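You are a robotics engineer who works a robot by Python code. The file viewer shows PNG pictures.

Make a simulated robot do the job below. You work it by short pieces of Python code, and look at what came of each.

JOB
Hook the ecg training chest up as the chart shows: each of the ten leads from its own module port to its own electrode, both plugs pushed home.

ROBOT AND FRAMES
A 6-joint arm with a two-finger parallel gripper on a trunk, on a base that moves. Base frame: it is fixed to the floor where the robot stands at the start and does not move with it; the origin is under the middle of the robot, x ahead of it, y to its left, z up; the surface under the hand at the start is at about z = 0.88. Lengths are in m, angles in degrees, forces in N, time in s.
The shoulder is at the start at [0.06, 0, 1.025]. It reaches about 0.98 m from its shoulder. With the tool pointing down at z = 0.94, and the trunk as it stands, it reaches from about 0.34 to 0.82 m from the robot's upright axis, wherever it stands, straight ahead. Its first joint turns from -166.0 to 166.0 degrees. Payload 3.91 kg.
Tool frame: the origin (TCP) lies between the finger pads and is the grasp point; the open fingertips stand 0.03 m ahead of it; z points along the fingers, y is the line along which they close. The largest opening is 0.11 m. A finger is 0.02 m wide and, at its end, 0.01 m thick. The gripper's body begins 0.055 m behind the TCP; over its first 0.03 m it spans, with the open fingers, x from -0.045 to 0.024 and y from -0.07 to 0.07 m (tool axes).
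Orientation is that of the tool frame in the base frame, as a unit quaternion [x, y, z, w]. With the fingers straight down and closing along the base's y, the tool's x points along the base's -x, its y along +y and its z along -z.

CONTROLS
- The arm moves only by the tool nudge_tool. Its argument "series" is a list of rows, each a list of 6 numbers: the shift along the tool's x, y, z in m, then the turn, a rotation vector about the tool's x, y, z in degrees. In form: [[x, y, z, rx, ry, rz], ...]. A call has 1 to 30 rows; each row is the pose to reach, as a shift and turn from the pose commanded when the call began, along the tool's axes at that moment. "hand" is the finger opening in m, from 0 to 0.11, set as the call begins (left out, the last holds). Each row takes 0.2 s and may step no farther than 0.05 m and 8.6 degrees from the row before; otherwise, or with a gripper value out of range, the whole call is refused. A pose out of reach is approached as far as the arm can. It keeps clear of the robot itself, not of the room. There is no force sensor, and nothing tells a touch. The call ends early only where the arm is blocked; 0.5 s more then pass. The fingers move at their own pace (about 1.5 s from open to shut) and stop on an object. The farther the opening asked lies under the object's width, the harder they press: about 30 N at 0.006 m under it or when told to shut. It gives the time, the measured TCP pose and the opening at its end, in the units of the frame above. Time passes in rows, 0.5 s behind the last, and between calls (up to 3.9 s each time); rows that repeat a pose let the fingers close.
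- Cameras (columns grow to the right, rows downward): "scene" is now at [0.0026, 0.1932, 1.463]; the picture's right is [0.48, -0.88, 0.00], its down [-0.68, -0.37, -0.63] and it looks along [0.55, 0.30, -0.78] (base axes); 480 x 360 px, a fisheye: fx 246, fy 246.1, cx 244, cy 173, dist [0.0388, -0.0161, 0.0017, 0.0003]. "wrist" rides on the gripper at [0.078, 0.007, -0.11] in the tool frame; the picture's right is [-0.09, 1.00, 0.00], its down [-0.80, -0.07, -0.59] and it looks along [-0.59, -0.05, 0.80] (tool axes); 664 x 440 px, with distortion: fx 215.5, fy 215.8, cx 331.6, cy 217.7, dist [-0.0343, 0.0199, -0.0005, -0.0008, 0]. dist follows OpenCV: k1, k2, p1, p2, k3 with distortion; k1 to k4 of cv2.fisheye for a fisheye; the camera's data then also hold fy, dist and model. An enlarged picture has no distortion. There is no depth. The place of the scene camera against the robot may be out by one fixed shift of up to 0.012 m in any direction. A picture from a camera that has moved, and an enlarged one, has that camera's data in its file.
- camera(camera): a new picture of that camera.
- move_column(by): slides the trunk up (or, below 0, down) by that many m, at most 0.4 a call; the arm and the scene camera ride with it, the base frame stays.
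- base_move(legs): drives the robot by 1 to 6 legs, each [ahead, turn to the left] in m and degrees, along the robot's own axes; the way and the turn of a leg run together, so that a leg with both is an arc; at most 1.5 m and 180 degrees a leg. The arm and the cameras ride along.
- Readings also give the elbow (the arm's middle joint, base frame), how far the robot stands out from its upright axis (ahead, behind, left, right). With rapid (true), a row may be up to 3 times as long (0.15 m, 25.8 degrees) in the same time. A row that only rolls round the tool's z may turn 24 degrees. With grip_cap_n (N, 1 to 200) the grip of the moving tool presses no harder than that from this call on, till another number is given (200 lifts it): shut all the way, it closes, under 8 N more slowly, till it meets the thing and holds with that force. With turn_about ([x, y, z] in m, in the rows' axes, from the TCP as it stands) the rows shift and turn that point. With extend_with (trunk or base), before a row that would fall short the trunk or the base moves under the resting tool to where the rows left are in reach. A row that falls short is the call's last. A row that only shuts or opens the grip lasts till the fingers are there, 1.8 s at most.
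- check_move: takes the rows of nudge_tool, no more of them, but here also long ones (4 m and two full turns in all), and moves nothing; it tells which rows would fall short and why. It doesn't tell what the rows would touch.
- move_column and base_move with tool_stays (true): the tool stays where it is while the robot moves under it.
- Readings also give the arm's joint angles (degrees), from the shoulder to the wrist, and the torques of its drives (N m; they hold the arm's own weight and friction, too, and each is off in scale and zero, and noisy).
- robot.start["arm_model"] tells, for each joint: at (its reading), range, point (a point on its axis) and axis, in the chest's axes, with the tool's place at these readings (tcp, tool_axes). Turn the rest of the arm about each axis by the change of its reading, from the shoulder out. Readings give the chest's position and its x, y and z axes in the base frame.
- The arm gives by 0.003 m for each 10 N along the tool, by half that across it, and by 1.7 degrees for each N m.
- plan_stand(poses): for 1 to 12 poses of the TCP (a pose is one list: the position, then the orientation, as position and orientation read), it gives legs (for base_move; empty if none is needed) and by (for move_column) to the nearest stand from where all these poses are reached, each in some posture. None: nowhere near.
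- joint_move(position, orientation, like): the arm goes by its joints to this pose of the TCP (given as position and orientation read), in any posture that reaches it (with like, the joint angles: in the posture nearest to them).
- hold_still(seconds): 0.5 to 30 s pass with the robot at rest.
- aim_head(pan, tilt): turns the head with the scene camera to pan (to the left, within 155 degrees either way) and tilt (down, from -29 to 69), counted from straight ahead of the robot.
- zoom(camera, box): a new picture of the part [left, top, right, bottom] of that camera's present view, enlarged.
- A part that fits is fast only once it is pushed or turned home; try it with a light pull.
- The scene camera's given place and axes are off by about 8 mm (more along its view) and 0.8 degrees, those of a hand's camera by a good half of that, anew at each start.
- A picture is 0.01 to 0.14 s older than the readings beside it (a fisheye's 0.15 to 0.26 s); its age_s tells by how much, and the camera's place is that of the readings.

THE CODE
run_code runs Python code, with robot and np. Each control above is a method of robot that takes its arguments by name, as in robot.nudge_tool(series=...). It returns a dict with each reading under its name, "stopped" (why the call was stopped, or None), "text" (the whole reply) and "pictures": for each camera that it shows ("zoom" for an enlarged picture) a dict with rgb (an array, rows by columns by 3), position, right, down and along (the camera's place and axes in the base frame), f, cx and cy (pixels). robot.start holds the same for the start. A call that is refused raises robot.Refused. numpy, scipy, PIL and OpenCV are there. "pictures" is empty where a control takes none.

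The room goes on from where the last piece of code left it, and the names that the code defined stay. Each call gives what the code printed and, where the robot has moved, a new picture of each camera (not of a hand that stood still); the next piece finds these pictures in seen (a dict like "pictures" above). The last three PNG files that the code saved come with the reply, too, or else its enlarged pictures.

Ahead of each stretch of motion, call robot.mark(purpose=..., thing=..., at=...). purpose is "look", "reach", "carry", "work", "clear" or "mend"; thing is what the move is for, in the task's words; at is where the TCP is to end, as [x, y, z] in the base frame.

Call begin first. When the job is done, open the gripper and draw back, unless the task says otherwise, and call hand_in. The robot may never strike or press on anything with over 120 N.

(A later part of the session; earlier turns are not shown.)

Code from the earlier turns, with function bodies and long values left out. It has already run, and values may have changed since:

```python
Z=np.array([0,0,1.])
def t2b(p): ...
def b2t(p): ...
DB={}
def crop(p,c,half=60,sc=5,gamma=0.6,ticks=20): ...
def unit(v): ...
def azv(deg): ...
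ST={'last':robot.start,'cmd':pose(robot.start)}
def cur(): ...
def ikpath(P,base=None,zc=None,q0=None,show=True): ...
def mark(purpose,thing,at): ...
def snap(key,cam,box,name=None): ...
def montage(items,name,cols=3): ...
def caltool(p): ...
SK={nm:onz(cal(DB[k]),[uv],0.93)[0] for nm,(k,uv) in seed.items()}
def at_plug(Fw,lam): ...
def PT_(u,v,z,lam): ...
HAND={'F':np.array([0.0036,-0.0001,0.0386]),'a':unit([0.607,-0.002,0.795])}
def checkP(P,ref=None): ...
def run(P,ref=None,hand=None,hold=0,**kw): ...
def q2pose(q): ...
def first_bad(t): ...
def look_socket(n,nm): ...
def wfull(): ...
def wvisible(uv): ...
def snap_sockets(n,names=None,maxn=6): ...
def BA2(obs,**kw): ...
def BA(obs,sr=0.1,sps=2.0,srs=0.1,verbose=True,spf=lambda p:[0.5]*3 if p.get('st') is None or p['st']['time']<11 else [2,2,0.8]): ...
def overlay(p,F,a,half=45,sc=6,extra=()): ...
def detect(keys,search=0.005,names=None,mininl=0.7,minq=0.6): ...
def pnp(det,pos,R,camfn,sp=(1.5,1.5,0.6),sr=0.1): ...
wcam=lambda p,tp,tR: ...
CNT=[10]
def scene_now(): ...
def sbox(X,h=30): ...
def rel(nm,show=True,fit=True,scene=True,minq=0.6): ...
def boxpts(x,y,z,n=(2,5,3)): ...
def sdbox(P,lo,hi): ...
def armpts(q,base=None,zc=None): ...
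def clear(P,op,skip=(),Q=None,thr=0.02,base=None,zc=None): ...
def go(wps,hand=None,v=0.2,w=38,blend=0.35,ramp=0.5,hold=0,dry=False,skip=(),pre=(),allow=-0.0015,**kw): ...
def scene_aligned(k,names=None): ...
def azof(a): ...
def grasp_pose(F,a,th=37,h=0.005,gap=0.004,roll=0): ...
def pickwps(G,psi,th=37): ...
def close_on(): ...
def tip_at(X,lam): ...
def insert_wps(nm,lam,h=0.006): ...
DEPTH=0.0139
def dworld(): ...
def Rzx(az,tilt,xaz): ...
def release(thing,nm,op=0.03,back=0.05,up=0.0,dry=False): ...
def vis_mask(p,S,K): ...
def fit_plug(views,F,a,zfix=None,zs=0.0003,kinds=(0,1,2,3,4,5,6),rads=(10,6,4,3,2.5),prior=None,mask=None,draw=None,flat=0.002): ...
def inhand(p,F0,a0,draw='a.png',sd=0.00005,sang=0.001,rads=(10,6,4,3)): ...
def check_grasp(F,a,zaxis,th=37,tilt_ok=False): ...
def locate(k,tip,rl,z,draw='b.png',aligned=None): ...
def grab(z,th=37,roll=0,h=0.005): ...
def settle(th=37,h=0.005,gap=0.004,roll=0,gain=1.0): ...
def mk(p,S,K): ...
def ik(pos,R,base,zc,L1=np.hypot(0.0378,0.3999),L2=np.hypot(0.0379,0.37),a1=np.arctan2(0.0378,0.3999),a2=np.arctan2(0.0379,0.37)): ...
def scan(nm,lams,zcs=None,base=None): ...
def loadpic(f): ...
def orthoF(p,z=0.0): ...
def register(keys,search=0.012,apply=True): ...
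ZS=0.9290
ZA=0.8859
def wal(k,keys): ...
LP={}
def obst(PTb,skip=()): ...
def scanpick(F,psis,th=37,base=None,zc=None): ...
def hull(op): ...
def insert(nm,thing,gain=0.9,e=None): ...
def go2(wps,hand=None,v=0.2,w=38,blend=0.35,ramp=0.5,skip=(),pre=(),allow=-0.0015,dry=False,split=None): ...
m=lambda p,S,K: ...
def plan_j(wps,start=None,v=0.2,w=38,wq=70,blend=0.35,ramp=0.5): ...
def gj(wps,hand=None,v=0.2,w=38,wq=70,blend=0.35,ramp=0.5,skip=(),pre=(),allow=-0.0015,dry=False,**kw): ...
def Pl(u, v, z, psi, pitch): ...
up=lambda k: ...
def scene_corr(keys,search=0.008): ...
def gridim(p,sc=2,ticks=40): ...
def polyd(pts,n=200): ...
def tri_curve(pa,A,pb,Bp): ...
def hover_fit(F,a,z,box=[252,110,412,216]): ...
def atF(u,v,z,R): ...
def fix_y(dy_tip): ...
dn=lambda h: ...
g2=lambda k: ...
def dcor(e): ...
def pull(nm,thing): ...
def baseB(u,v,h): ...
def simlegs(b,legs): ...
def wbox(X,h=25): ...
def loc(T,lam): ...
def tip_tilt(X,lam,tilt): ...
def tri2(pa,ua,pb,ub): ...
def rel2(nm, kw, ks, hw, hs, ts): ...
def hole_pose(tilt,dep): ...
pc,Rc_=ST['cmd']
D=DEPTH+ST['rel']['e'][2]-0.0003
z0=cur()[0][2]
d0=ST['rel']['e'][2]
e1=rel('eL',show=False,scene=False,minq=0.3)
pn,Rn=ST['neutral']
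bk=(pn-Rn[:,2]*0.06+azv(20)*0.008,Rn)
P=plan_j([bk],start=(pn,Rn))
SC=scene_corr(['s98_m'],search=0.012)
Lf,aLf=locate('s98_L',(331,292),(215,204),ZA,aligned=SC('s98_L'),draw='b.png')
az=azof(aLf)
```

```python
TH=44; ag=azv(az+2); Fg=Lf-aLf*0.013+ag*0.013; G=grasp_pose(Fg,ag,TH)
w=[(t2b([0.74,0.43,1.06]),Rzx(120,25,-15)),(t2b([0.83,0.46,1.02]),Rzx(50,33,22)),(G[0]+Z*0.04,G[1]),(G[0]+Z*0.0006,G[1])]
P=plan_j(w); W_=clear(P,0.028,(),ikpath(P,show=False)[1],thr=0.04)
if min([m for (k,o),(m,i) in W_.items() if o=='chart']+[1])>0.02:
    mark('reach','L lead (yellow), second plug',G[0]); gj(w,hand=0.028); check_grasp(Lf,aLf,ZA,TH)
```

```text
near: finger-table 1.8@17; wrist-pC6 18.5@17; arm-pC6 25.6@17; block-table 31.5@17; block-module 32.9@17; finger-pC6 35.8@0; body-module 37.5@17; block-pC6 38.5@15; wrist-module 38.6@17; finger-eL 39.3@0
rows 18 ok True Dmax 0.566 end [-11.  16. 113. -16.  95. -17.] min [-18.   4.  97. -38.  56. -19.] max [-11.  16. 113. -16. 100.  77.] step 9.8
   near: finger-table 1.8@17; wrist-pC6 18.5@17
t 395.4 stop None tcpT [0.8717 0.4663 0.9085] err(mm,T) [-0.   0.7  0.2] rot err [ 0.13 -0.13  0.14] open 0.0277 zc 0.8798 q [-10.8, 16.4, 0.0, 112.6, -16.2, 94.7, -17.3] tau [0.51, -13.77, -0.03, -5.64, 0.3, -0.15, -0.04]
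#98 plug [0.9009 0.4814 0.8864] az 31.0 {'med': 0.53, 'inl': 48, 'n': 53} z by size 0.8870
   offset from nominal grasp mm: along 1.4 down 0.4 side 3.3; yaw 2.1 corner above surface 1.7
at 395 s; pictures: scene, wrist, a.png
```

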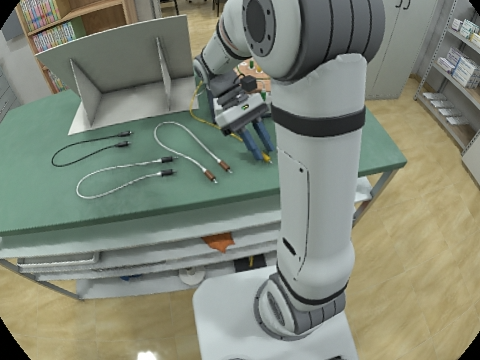

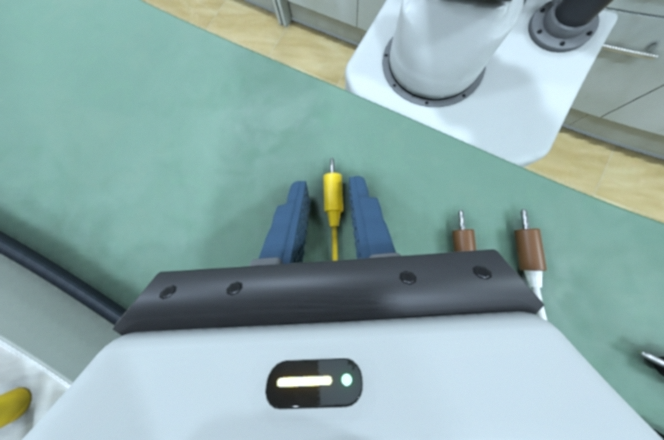

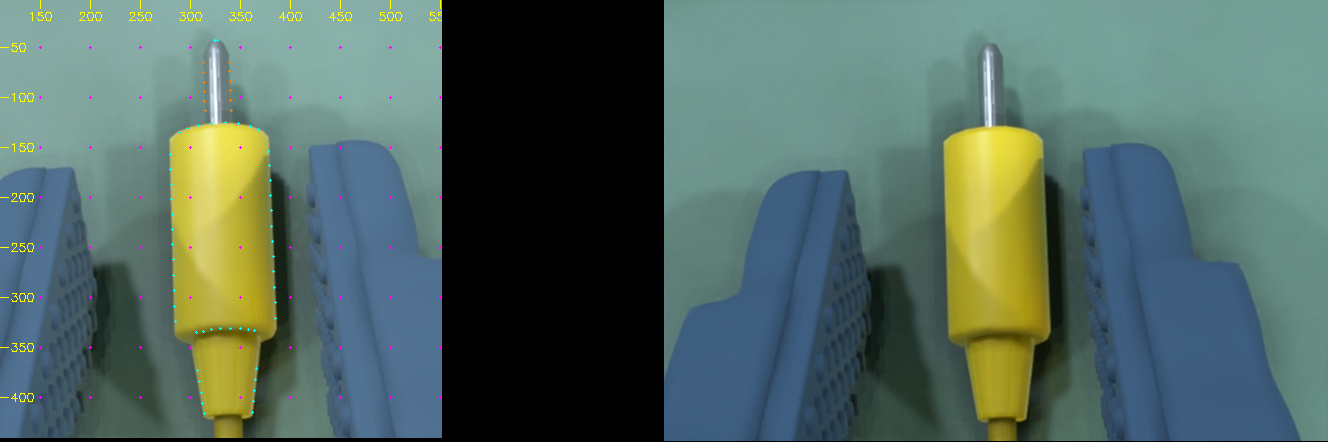

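```python
close_on()
tp,tR=cur(); F0=b2t(tp+tR@HAND['F']); lam=0
w=[Pl(F0[0],F0[1],F0[2]+0.06,33,2),Pl(0.85,0.49,1.10,25,38),Pl(0.75,0.52,1.215,8,80),Pl(0.65,0.60,1.16,0,90),Pl(0.685,0.67,1.07,0,90),tip_at(SK['pL']+Z*0.07,lam)]+insert_wps('pL',lam)
gj(w,dry=True,v=0.2)
P=plan_j(w); top=SK['eL']+Z*0.037
print([round(float(np.linalg.norm(p+R@(HAND['F']-HAND['a']*0.037)-top)),2) for p,R in P])
```

```text
t 396.2 stop None tcpT [0.8727 0.4664 0.9078] err(mm,T) [ 0.9  0.8 -0.5] rot err [ 0.19 -0.23  0.03] open 0.0117 zc 0.8796 q [-10.8, 16.5, 0.0, 112.4, -16.1, 94.9, -17.3] tau [0.52, -12.84, 0.05, -4.84, 0.13, -0.45, -0.04]
in hand [ 0.0068 -0.0001  0.0385] [ 0.6923 -0.0021  0.7216] {'med': 0.61, 'inl': 18, 'n': 35} along 1.2 down 0.0 finger low corner above face 5.2
rows 24 ok True Dmax 0.632 end [ 34.   0. 120.  49.  31. -71.] min [-11.  -7.  82. -16.  31. -71.] max [ 34.  15. 120.  49. 102. -18.] step 7.9
   near: finger-table 9.8@0; finger-pF 10.3@22; finger-pR 10.4@22
[0.24, 0.24, 0.23, 0.22, 0.22, 0.23, 0.23, 0.24, 0.25, 0.26, 0.27, 0.29, 0.3, 0.3, 0.29, 0.28, 0.27, 0.27, 0.27, 0.26, 0.26, 0.26, 0.25, 0.25]
at 396 s; pictures: scene, wrist, a.png
```

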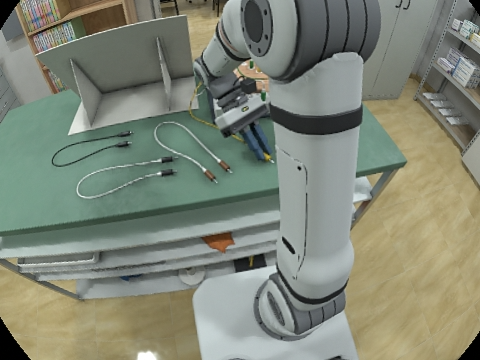

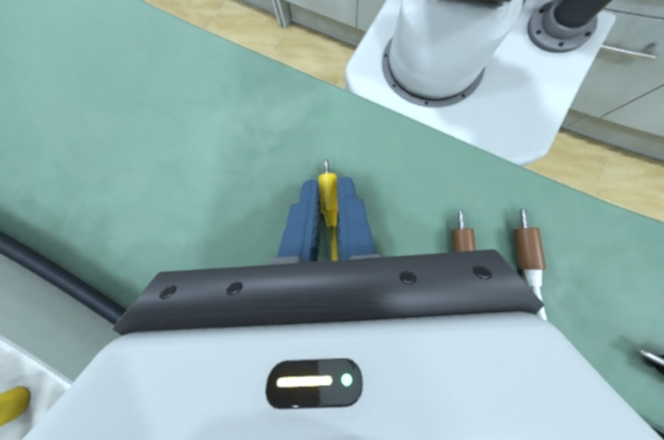

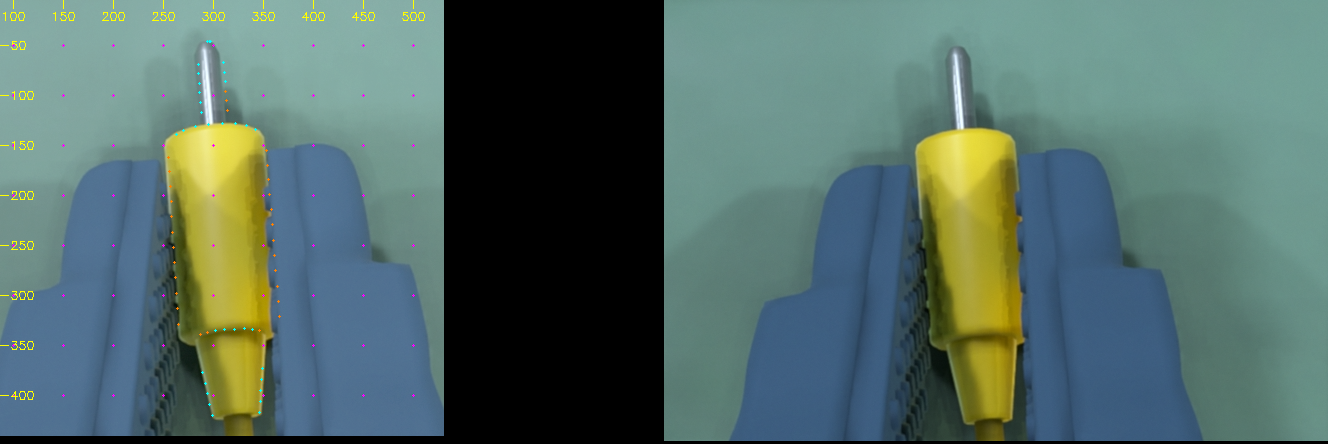

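```python
def inhand(p,F0,a0,draw='a.png',sd=0.00005,sang=0.001,rads=(10,6,4,3)):
    d0=unit([-a0[2],0,a0[0]]); F0=np.array([F0[0],-0.0001,F0[2]]); a0=unit([a0[0],0,a0[2]])
    def mask(p,S,K): return np.where(K==0,0.1,np.where(K==1,0.6,np.where((K==5)|(K==3),0.3,1.0)))
    return fit_plug([caltool(p)],F0,a0,draw=draw,mask=mask,rads=rads,prior=lambda F,a:[(F-F0)@d0/sd,(a@d0)/sang,((F-a*0.012)[1]+0.0001)/0.00012,a[1]/0.015])
mark('carry','L plug to port L',w[-1][0])
gj([w[0],w[1],Pl(0.76,0.515,1.22,8,78),Pl(0.70,0.56,1.24,2,88)])
snap('s100','scene',[150,0,330,180],'a.png')
```

```text
rows 17 ok True Dmax 0.652 end [ 15.  -3.  76.  13.  67. -18.] min [-11.  -7.  76. -16.  67. -25.] max [ 15.  15. 112.  13. 102. -18.] step 5.4
   near: finger-table 9.4@0
t 400.1 stop None tcpT [0.7201 0.5628 1.2727] err(mm,T) [-0.4  2.1 -0.5] rot err [-0.01 -0.03  0.13] open 0.0115 zc 0.8796 q [15.7, -3.4, 0.0, 76.5, 13.0, 67.1, -18.8] tau [0.98, -10.18, 0.0, -8.48, 0.42, -0.69, -0.08]
at 400 s; pictures: scene, wrist, a.png
```

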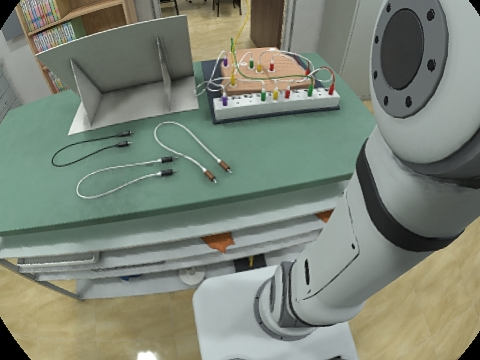

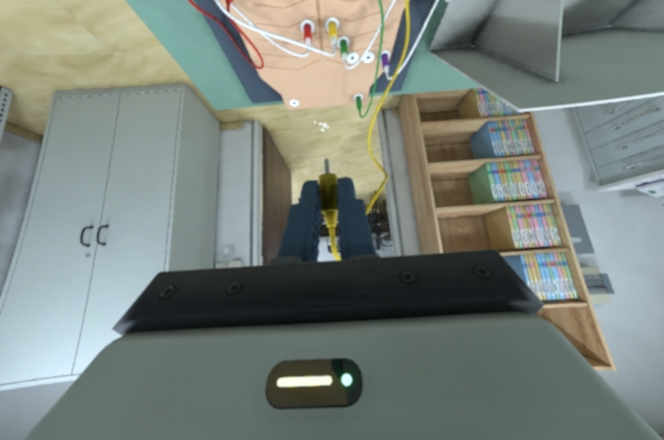

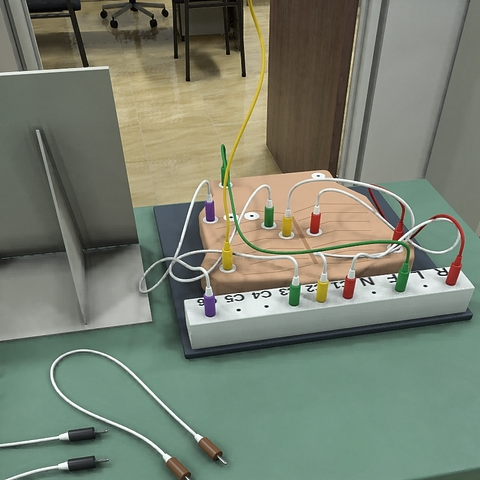

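```python
gj([Pl(0.635,0.615,1.16,0,90),Pl(0.675,0.675,1.07,0,90),tip_at(SK['pL']+Z*0.07,lam)]+insert_wps('pL',lam),v=0.17)
rel('pL')
snap('s101','scene',[190,20,350,150],'b.png')
```

```text
rows 14 ok True Dmax 0.650 end [ 34.   0. 120.  49.  31. -71.] min [ 16.  -3.  77.  13.  31. -71.] max [ 34.   2. 120.  49.  66. -19.] step 6.0
   near: finger-pF 10.4@12; finger-pR 10.5@12
t 403.6 stop None tcpT [0.7462 0.6812 0.9806] err(mm,T) [-0.2 -0.8 -0.3] rot err [ 0.41 -0.03 -0.02] open 0.0114 zc 0.8796 q [33.9, -0.2, 0.0, 120.1, 48.5, 30.7, -70.3] tau [0.34, -12.39, 0.15, -8.48, 0.39, -0.28, 0.01]
#100 pnp ['pL', 'pN'] corr [ 0.41  0.77 -0.66] sd [0.25 0.15 0.15] res max 0.3 | inhand d [-0.09 -0.14 -0.1 ] [ 0.    -0.005 -0.   ] {'med': 0.49, 'inl': 30, 'n': 40}
   TIP-HOLE mm [0.3  0.52 5.11] axis tilt [0.04 0.7 ]
at 404 s; pictures: scene, wrist, a.png, b.png
```

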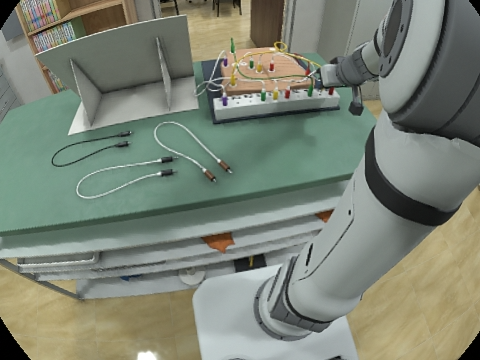

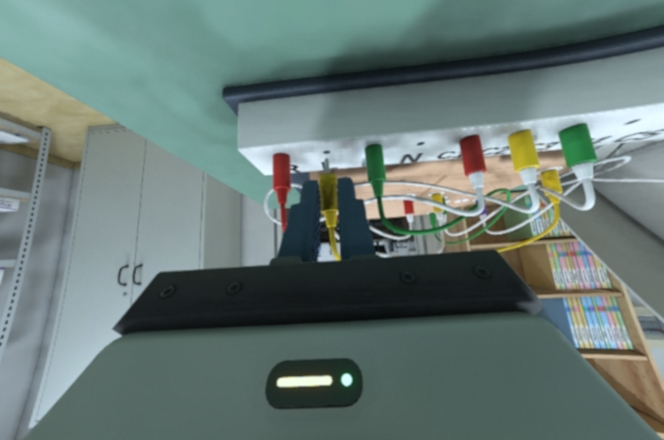

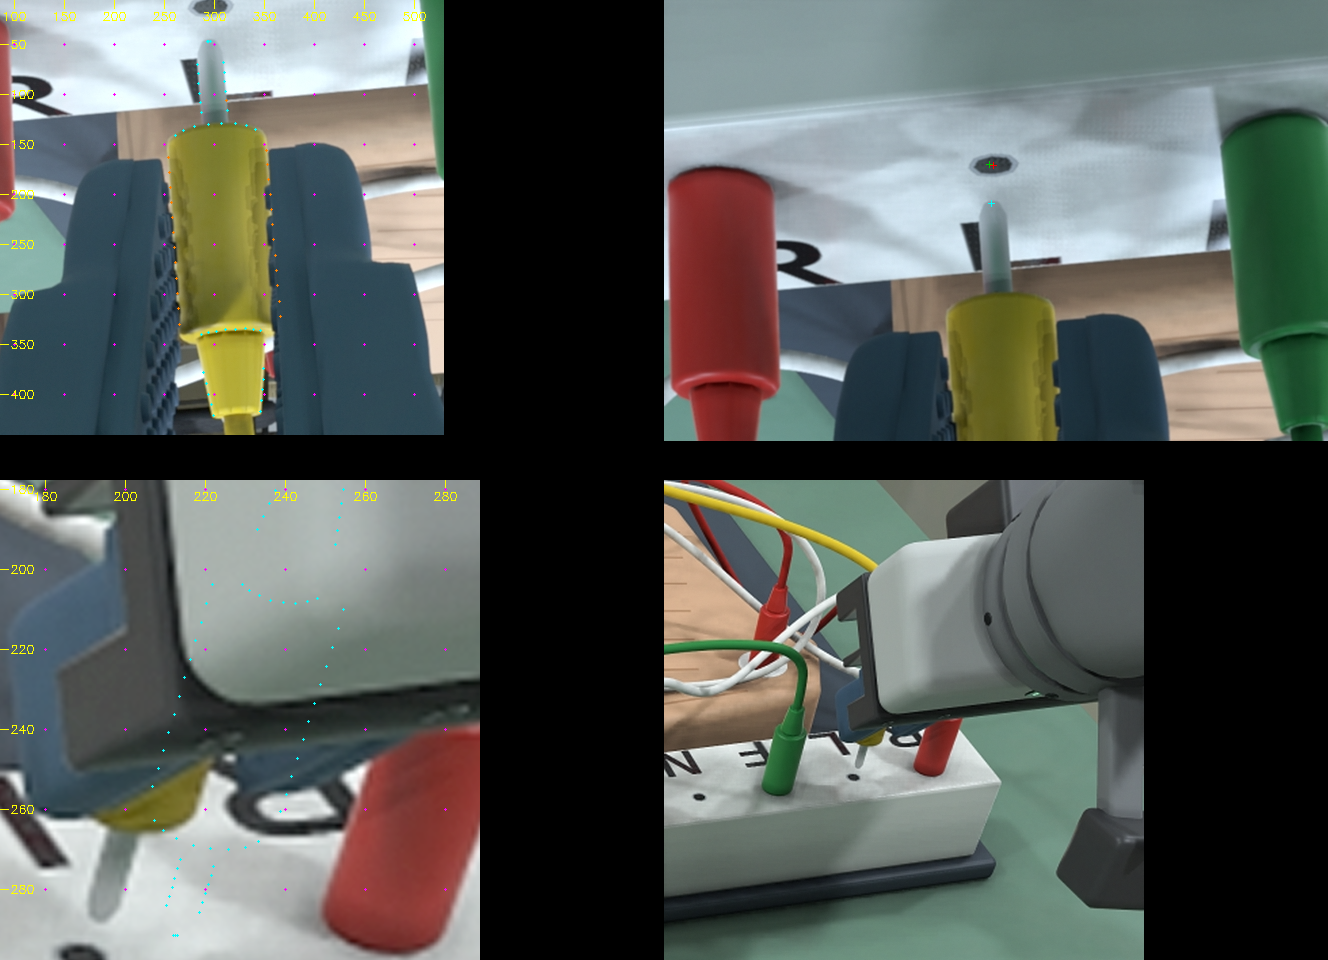

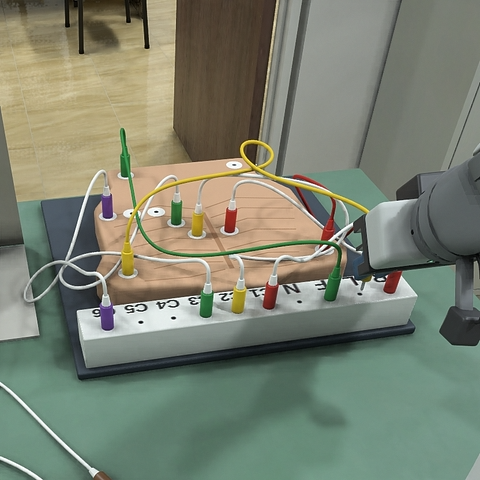

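```python
insert('pL','L plug in port L',gain=0.6)
```

```text
t 405.2 stop None tcpT [0.7463 0.681  0.9693] err(mm,T) [ 0.2 -0.7  0.5] rot err [ 0.14 -0.08 -0.04] open 0.0114 zc 0.8796 q [33.9, 0.7, 0.0, 121.1, 51.2, 29.9, -73.1] tau [1.79, -10.54, 0.0, -7.13, 0.2, -0.64, -0.16]
   depth after first feed 6.2 mm
t 406.3 stop None tcpT [0.7477 0.6812 0.9599] err(mm,T) [ 1.5 -0.5  4. ] rot err [ 0.28  0.63 -0.05] open 0.0114 zc 0.8797 q [33.9, 1.2, 0.0, 122.2, 54.5, 28.5, -76.8] tau [1.61, -5.75, 0.06, -2.81, -0.59, 0.07, -0.06]
#101 pnp ['pN'] corr [-1.21  0.71  0.39] sd [0.89 0.84 0.42] res max 0.1 | inhand d [-0.1  -0.05 -0.11] [-0.  0.  0.] {'med': 0.66, 'inl': 19, 'n': 26}
   TIP-HOLE mm [ -0.37   0.15 -14.27] axis tilt [-0.63  0.26]
   seated depth corrected -14.05
t 407.1 stop None tcpT [0.7471 0.6818 0.9619] err(mm,T) [ 0.9  0.1 -1.9] rot err [ 0.01 -0.47  0.1 ] open 0.0114 zc 0.8784 q [33.9, 1.3, 0.0, 121.5, 51.8, 29.4, -74.1] tau [1.57, -15.7, 0.02, -11.05, 0.92, -0.98, -0.14]
#102 pnp ['pN'] corr [ 0.43  1.05 -0.35] sd [0.85 0.82 0.42] res max 0.1 | inhand d [-0.12 -0.01 -0.13] [-0.     0.001  0.   ] {'med': 0.47, 'inl': 20, 'n': 26}
   TIP-HOLE mm [  1.54   0.85 -13.41] axis tilt [ 0.47 -0.04]
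   PULL: rose -0.25 mm (raw 0.86)
at 407 s; pictures: scene, wrist, a.png
```

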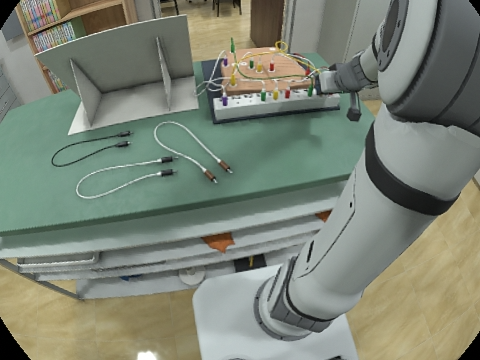

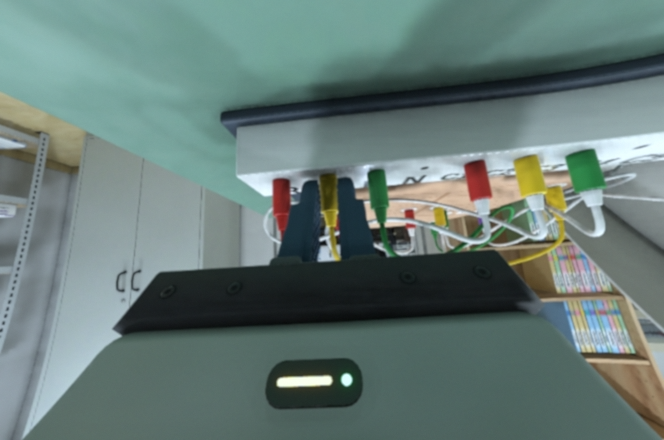

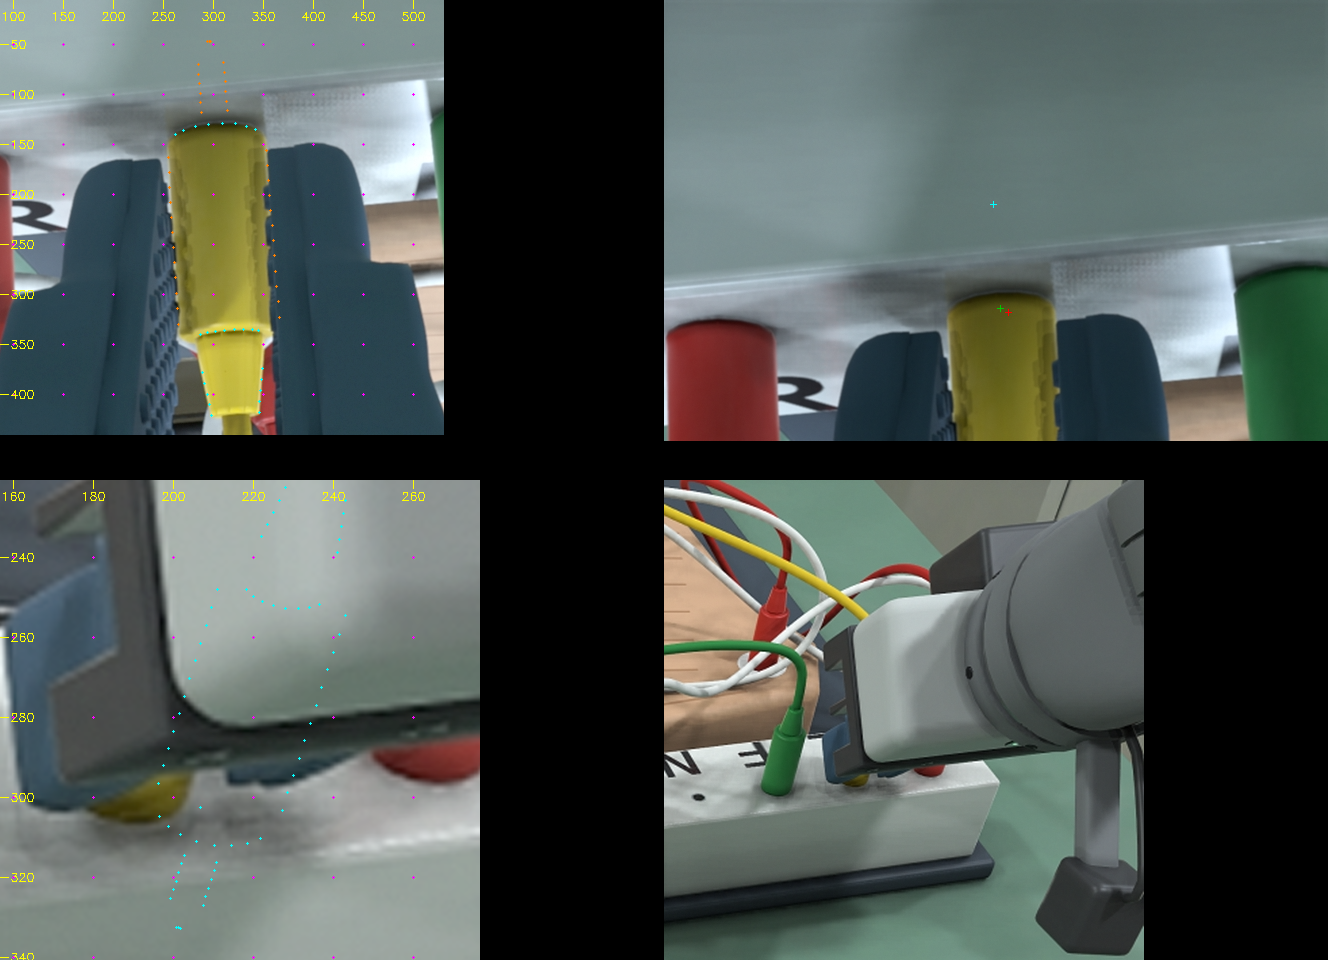

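```python
g=lambda k,c:crop(DB[k],c,50,6,0.7,ticks=10)
montage([g('w101_p',(305,120)),g('w102_p',(305,120)),g('w101_h',(600,270)),g('w102_h',(600,270)),g('w101_h',(60,300)),g('w102_h',(60,300))],'a.png',2)
```

```text
at 407 s; pictures: a.png
```

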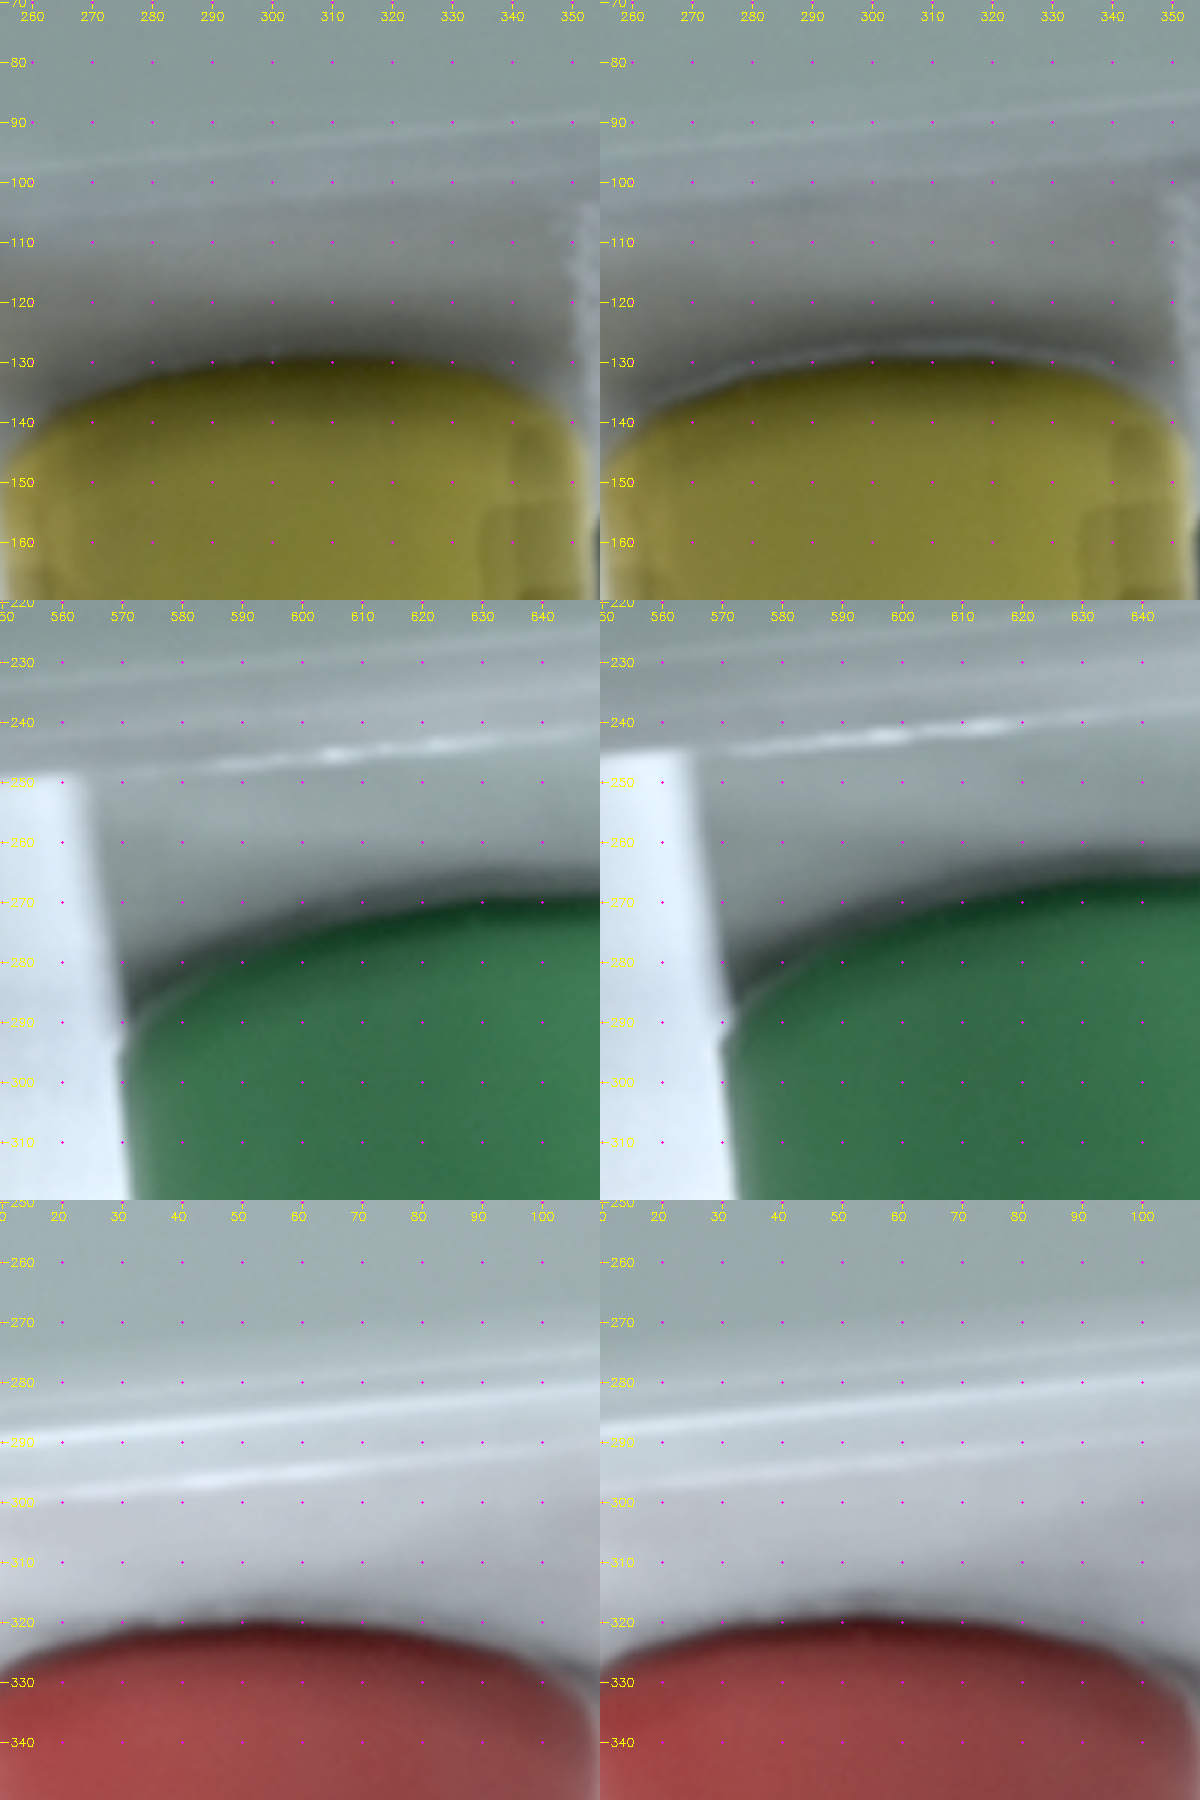

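```python
snap('s102_5','scene',sbox(t2b([0.88,0.31,ZA]),40),'b.png')
release('L plug in port L','pL',op=0.018,back=0.06)
F,a=LP['C5n']; F=F+t2b([-0.0005,-0.001,0])-t2b([0,0,0]); G=grasp_pose(F,a,37)
w=[(t2b([0.81,0.62,1.05]),Rzx(165,38,15)),(t2b([0.84,0.42,1.05]),Rzx(118,40,58)),(G[0]+Z*0.07+azv(90)*0.02,G[1]),(G[0]+Z*0.035,G[1]),(G[0]+Z*0.0006,G[1])]
mark('reach','C5 lead (black plugs, white cable), first plug',G[0]); gj(w,hand=0.028)
check_grasp(F,a,ZA,37)
```

```text
rows 7 ok True Dmax 0.443 end [ 38.  -6. 122.  46.  37. -69.] min [ 34.  -6. 121.  46.  30. -75.] max [ 38.   1. 122.  53.  37. -69.] step 2.7
   near: finger-module 5.6@0; finger-pF 6.4@0; finger-pR 7.4@0
t 409.0 stop None tcpT [0.7876 0.681  1.0049] err(mm,T) [-0.1 -0.8 -0.3] rot err [ 0.14 -0.13 -0.06] open 0.0177 zc 0.8786 q [37.8, -6.2, 0.0, 122.1, 46.0, 36.3, -69.2] tau [0.44, -9.47, 0.01, -8.12, 0.57, -0.26, -0.08]
rows 22 ok True Dmax 0.565 end [-49.  27.  99. -31.  98. -32.] min [-49. -18.  98. -40.  36. -69.] max [ 37.  27. 122.  44. 103. -13.] step 12.6
   near: finger-table 1.8@21
t 413.7 stop None tcpT [0.8505 0.2289 0.9058] err(mm,T) [ 1.  -1.6 -0.6] rot err [ 0.42 -0.06 -0.16] open 0.0276 zc 0.8788 q [-49.1, 27.4, 0.0, 99.2, -31.5, 98.0, -31.6] tau [-0.67, -17.37, 0.06, -5.85, 0.38, -0.34, -0.06]
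#103 plug [0.8508 0.2614 0.8859] az 89.5 {'med': 0.52, 'inl': 39, 'n': 53} z by size 0.8858
   offset from nominal grasp mm: along -0.3 down 0.3 side -0.3; yaw -0.6 corner above surface 1.6
at 414 s; pictures: scene, wrist, b.png, a.png
```

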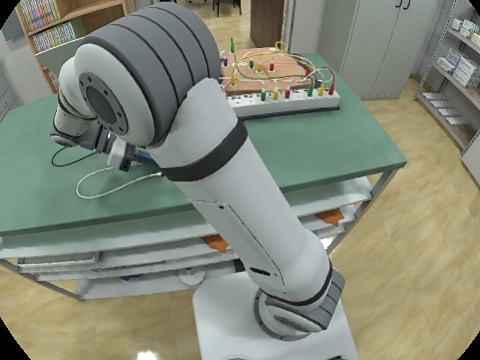

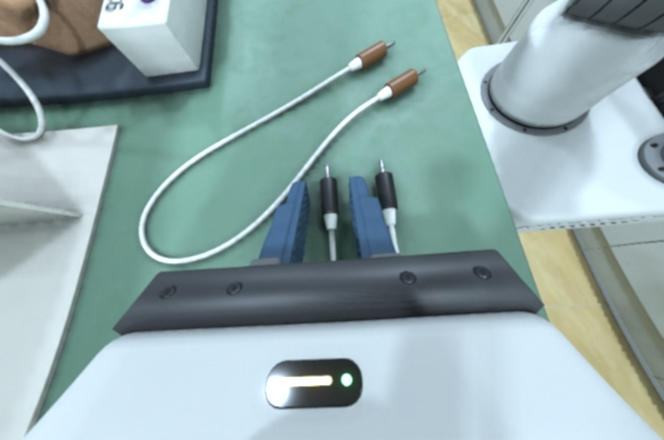

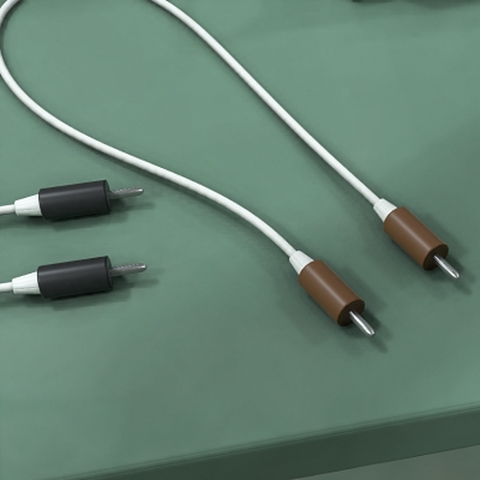

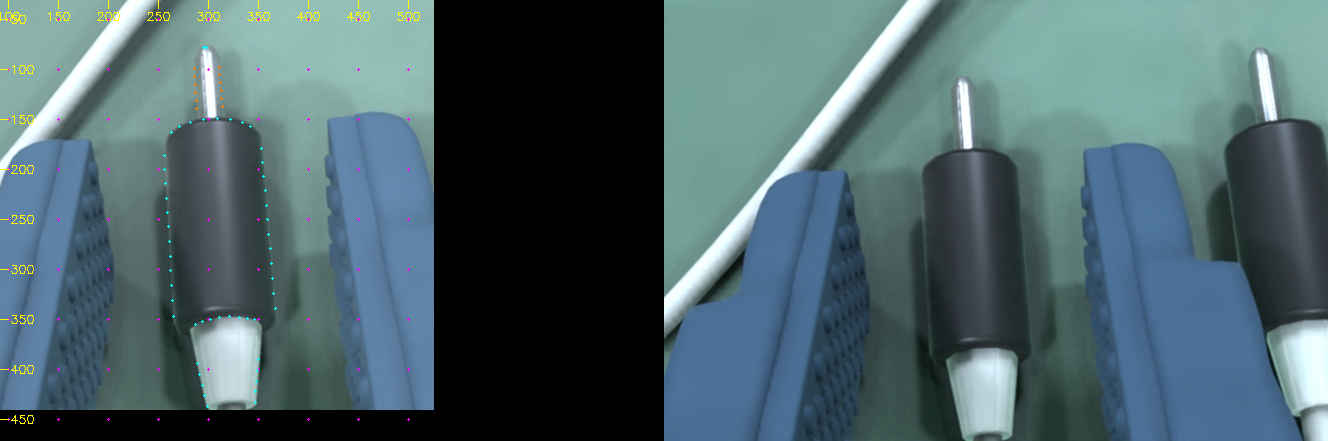

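```python
grab(ZA,37)
tp,tR=cur(); F0=b2t(tp+tR@HAND['F']); lam=6
w=[Pl(F0[0],F0[1],F0[2]+0.05,89,2),Pl(0.83,0.335,1.0,65,25),Pl(0.775,0.425,1.03,25,70),tip_at(SK['pC5']+azv(0)*0.008+Z*0.055,lam)]+insert_wps('pC5',lam)
mark('carry','C5 plug to port C5',w[-1][0]); gj(w)
rel('pC5')
```

```text
t 414.6 stop None tcpT [0.8509 0.2292 0.9065] err(mm,T) [ 1.4 -1.3  0.1] rot err [ 0.23 -0.06 -0.08] open 0.0115 zc 0.8803 q [-49.1, 27.2, 0.0, 99.2, -31.3, 97.9, -31.5] tau [0.79, -18.4, 0.06, -6.52, -0.49, -0.23, -0.04]
in hand [0.0036 0.     0.0389] [0.5959 0.0105 0.803 ] {'med': 1.21, 'inl': 16, 'n': 35} along 0.6 down 0.7 finger low corner above face 4.7
rows 21 ok True Dmax 0.583 end [ -2.  -8. 125.   4.  26.  -7.] min [-49. -11.  94. -31.  26. -35.] max [ -2.  26. 125.   6. 102.  -7.] step 8.7
   near: finger-table 9.6@0; finger-pC6 10.0@20
t 419.3 stop None tcpT [0.7461 0.4463 0.9812] err(mm,T) [-1.   0.3 -0.7] rot err [ 0.14 -0.06 -0.22] open 0.0115 zc 0.8803 q [-2.6, -7.3, 0.0, 124.6, 3.6, 26.2, -6.5] tau [0.13, -9.55, -0.01, -8.39, 0.01, -0.82, 0.02]
#105 pnp ['pC4', 'pC5', 'pN'] corr [-0.99 -0.18 -0.61] sd [0.24 0.15 0.17] res max 0.3 | inhand d [ 0.06 -0.17  0.07] [ 0.    -0.013 -0.   ] {'med': 0.58, 'inl': 25, 'n': 38}
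   TIP-HOLE mm [-1.99  0.71  4.55] axis tilt [-0.02  0.95]
at 419 s; pictures: scene, wrist, c.png, a.png
```

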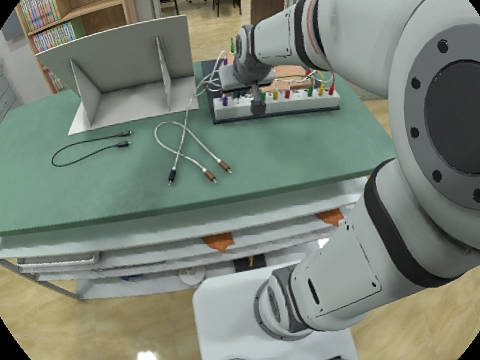

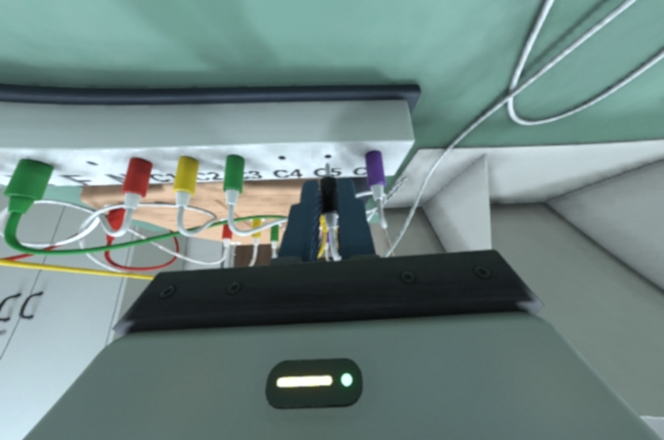

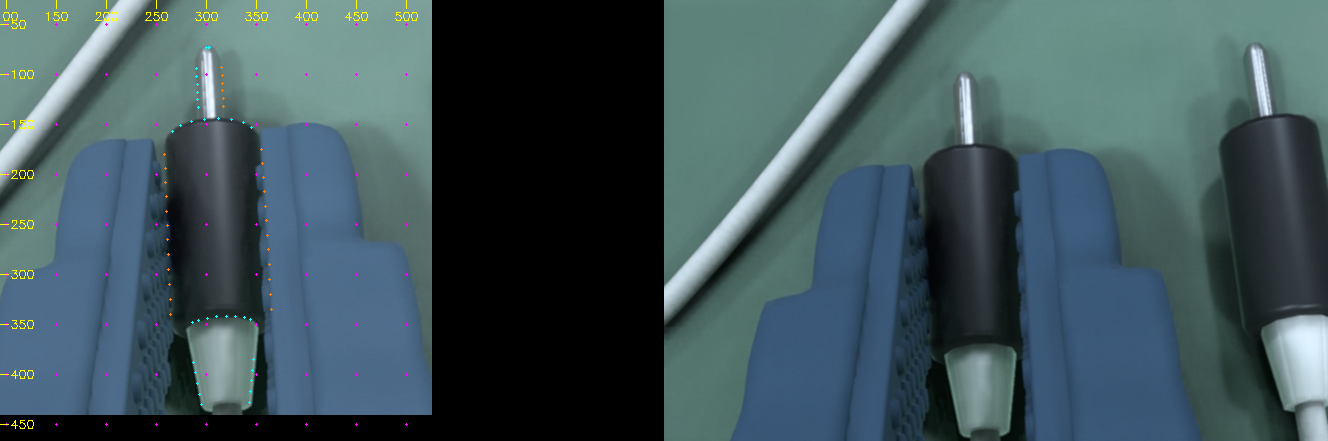

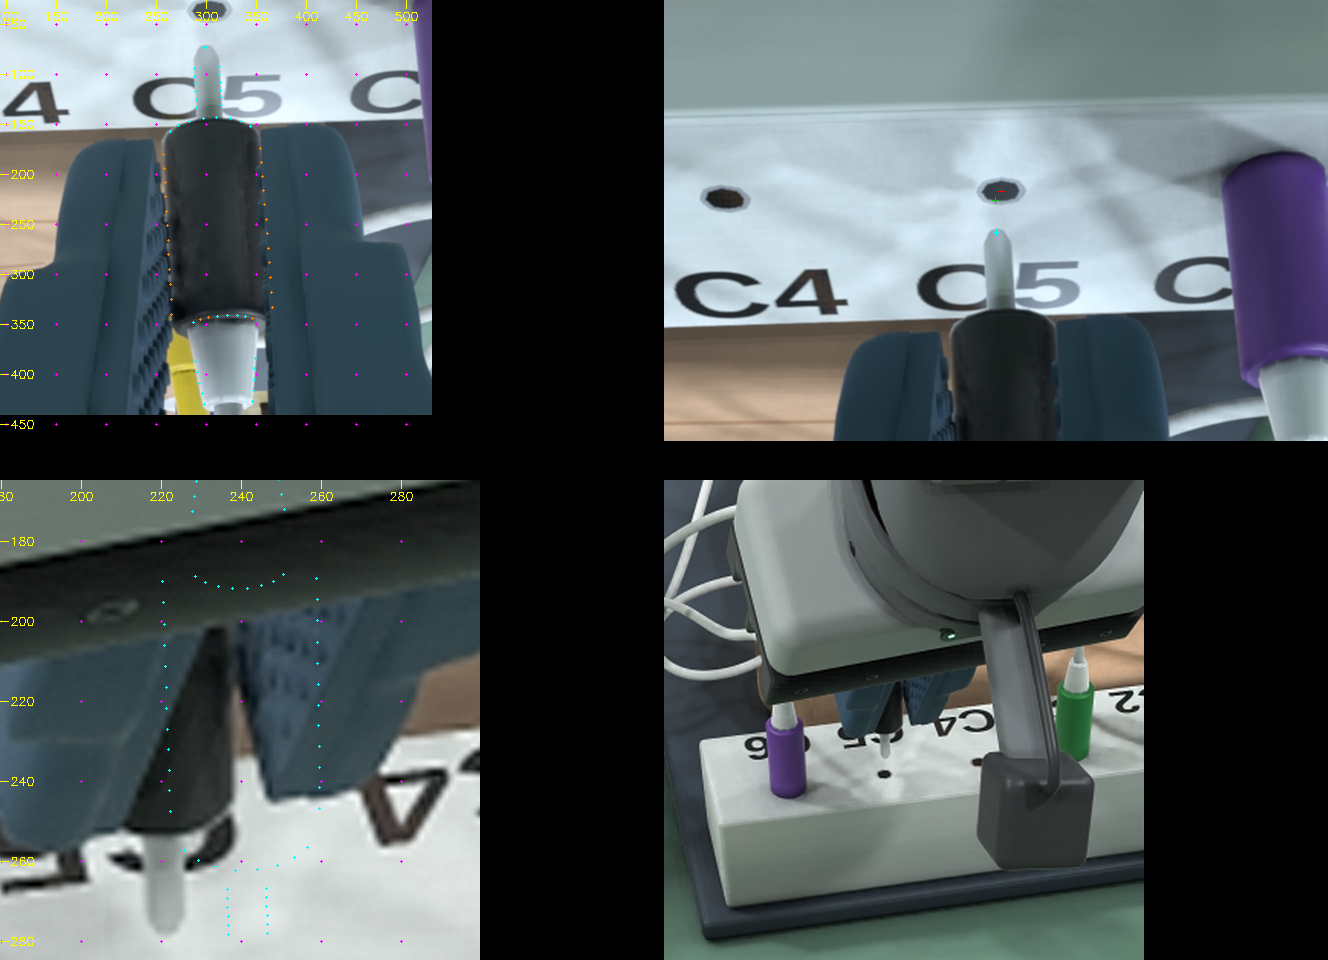

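```python
insert('pC5','C5 plug in port C5',gain=0.75)
snap('s107_5','scene',sbox(t2b([0.87,0.27,ZA]),25),'b.png'); snap('s107_w','scene',[120,40,290,210],'c.png')
```

```text
t 420.6 stop None tcpT [0.7496 0.4465 0.9746] err(mm,T) [1.  1.  4.2] rot err [ 0.16  0.67 -0.08] open 0.0115 zc 0.8805 q [-2.6, -7.4, 0.0, 126.1, 3.8, 24.1, -6.7] tau [0.01, -4.86, -0.02, -4.27, 0.03, 0.68, 0.01]
   depth after first feed 2.0 mm
t 421.7 stop None tcpT [0.7488 0.4447 0.9623] err(mm,T) [ 0.2 -0.7  4.8] rot err [ 0.04  0.84 -0.13] open 0.0115 zc 0.8804 q [-2.6, -6.5, 0.0, 127.4, 4.3, 21.8, -7.3] tau [1.46, -4.36, 0.09, -2.74, -0.29, 1.14, 0.03]
#106 pnp ['pC4', 'pN'] corr [-1.48  0.79 -0.86] sd [0.37 0.14 0.2 ] res max 0.3 | inhand d [ 0.06 -0.09  0.07] [ 0.    -0.006  0.   ] {'med': 0.69, 'inl': 13, 'n': 23}
   TIP-HOLE mm [ -0.48  -0.22 -14.28] axis tilt [-0.87  0.37]
   seated depth corrected -14.00
t 422.6 stop None tcpT [0.7463 0.4457 0.9613] err(mm,T) [-2.3  0.3 -4.1] rot err [ 0.   -0.    0.08] open 0.0115 zc 0.8794 q [-2.6, -6.5, 0.0, 126.9, 4.3, 23.1, -7.2] tau [0.44, -13.73, -0.1, -9.4, -0.03, -0.54, 0.01]
#107 pnp ['pC4', 'pN'] corr [ 0.52 -0.09  0.4 ] sd [0.31 0.13 0.17] res max 0.1 | inhand d [ 0.05 -0.09  0.06] [ 0.    -0.005  0.   ] {'med': 0.59, 'inl': 14, 'n': 23}
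   TIP-HOLE mm [ -0.31  -0.21 -14.31] axis tilt [-0.03  0.3 ]
   PULL: rose -0.12 mm (raw -0.02)
at 423 s; pictures: scene, wrist, a.png, b.png, c.png
```

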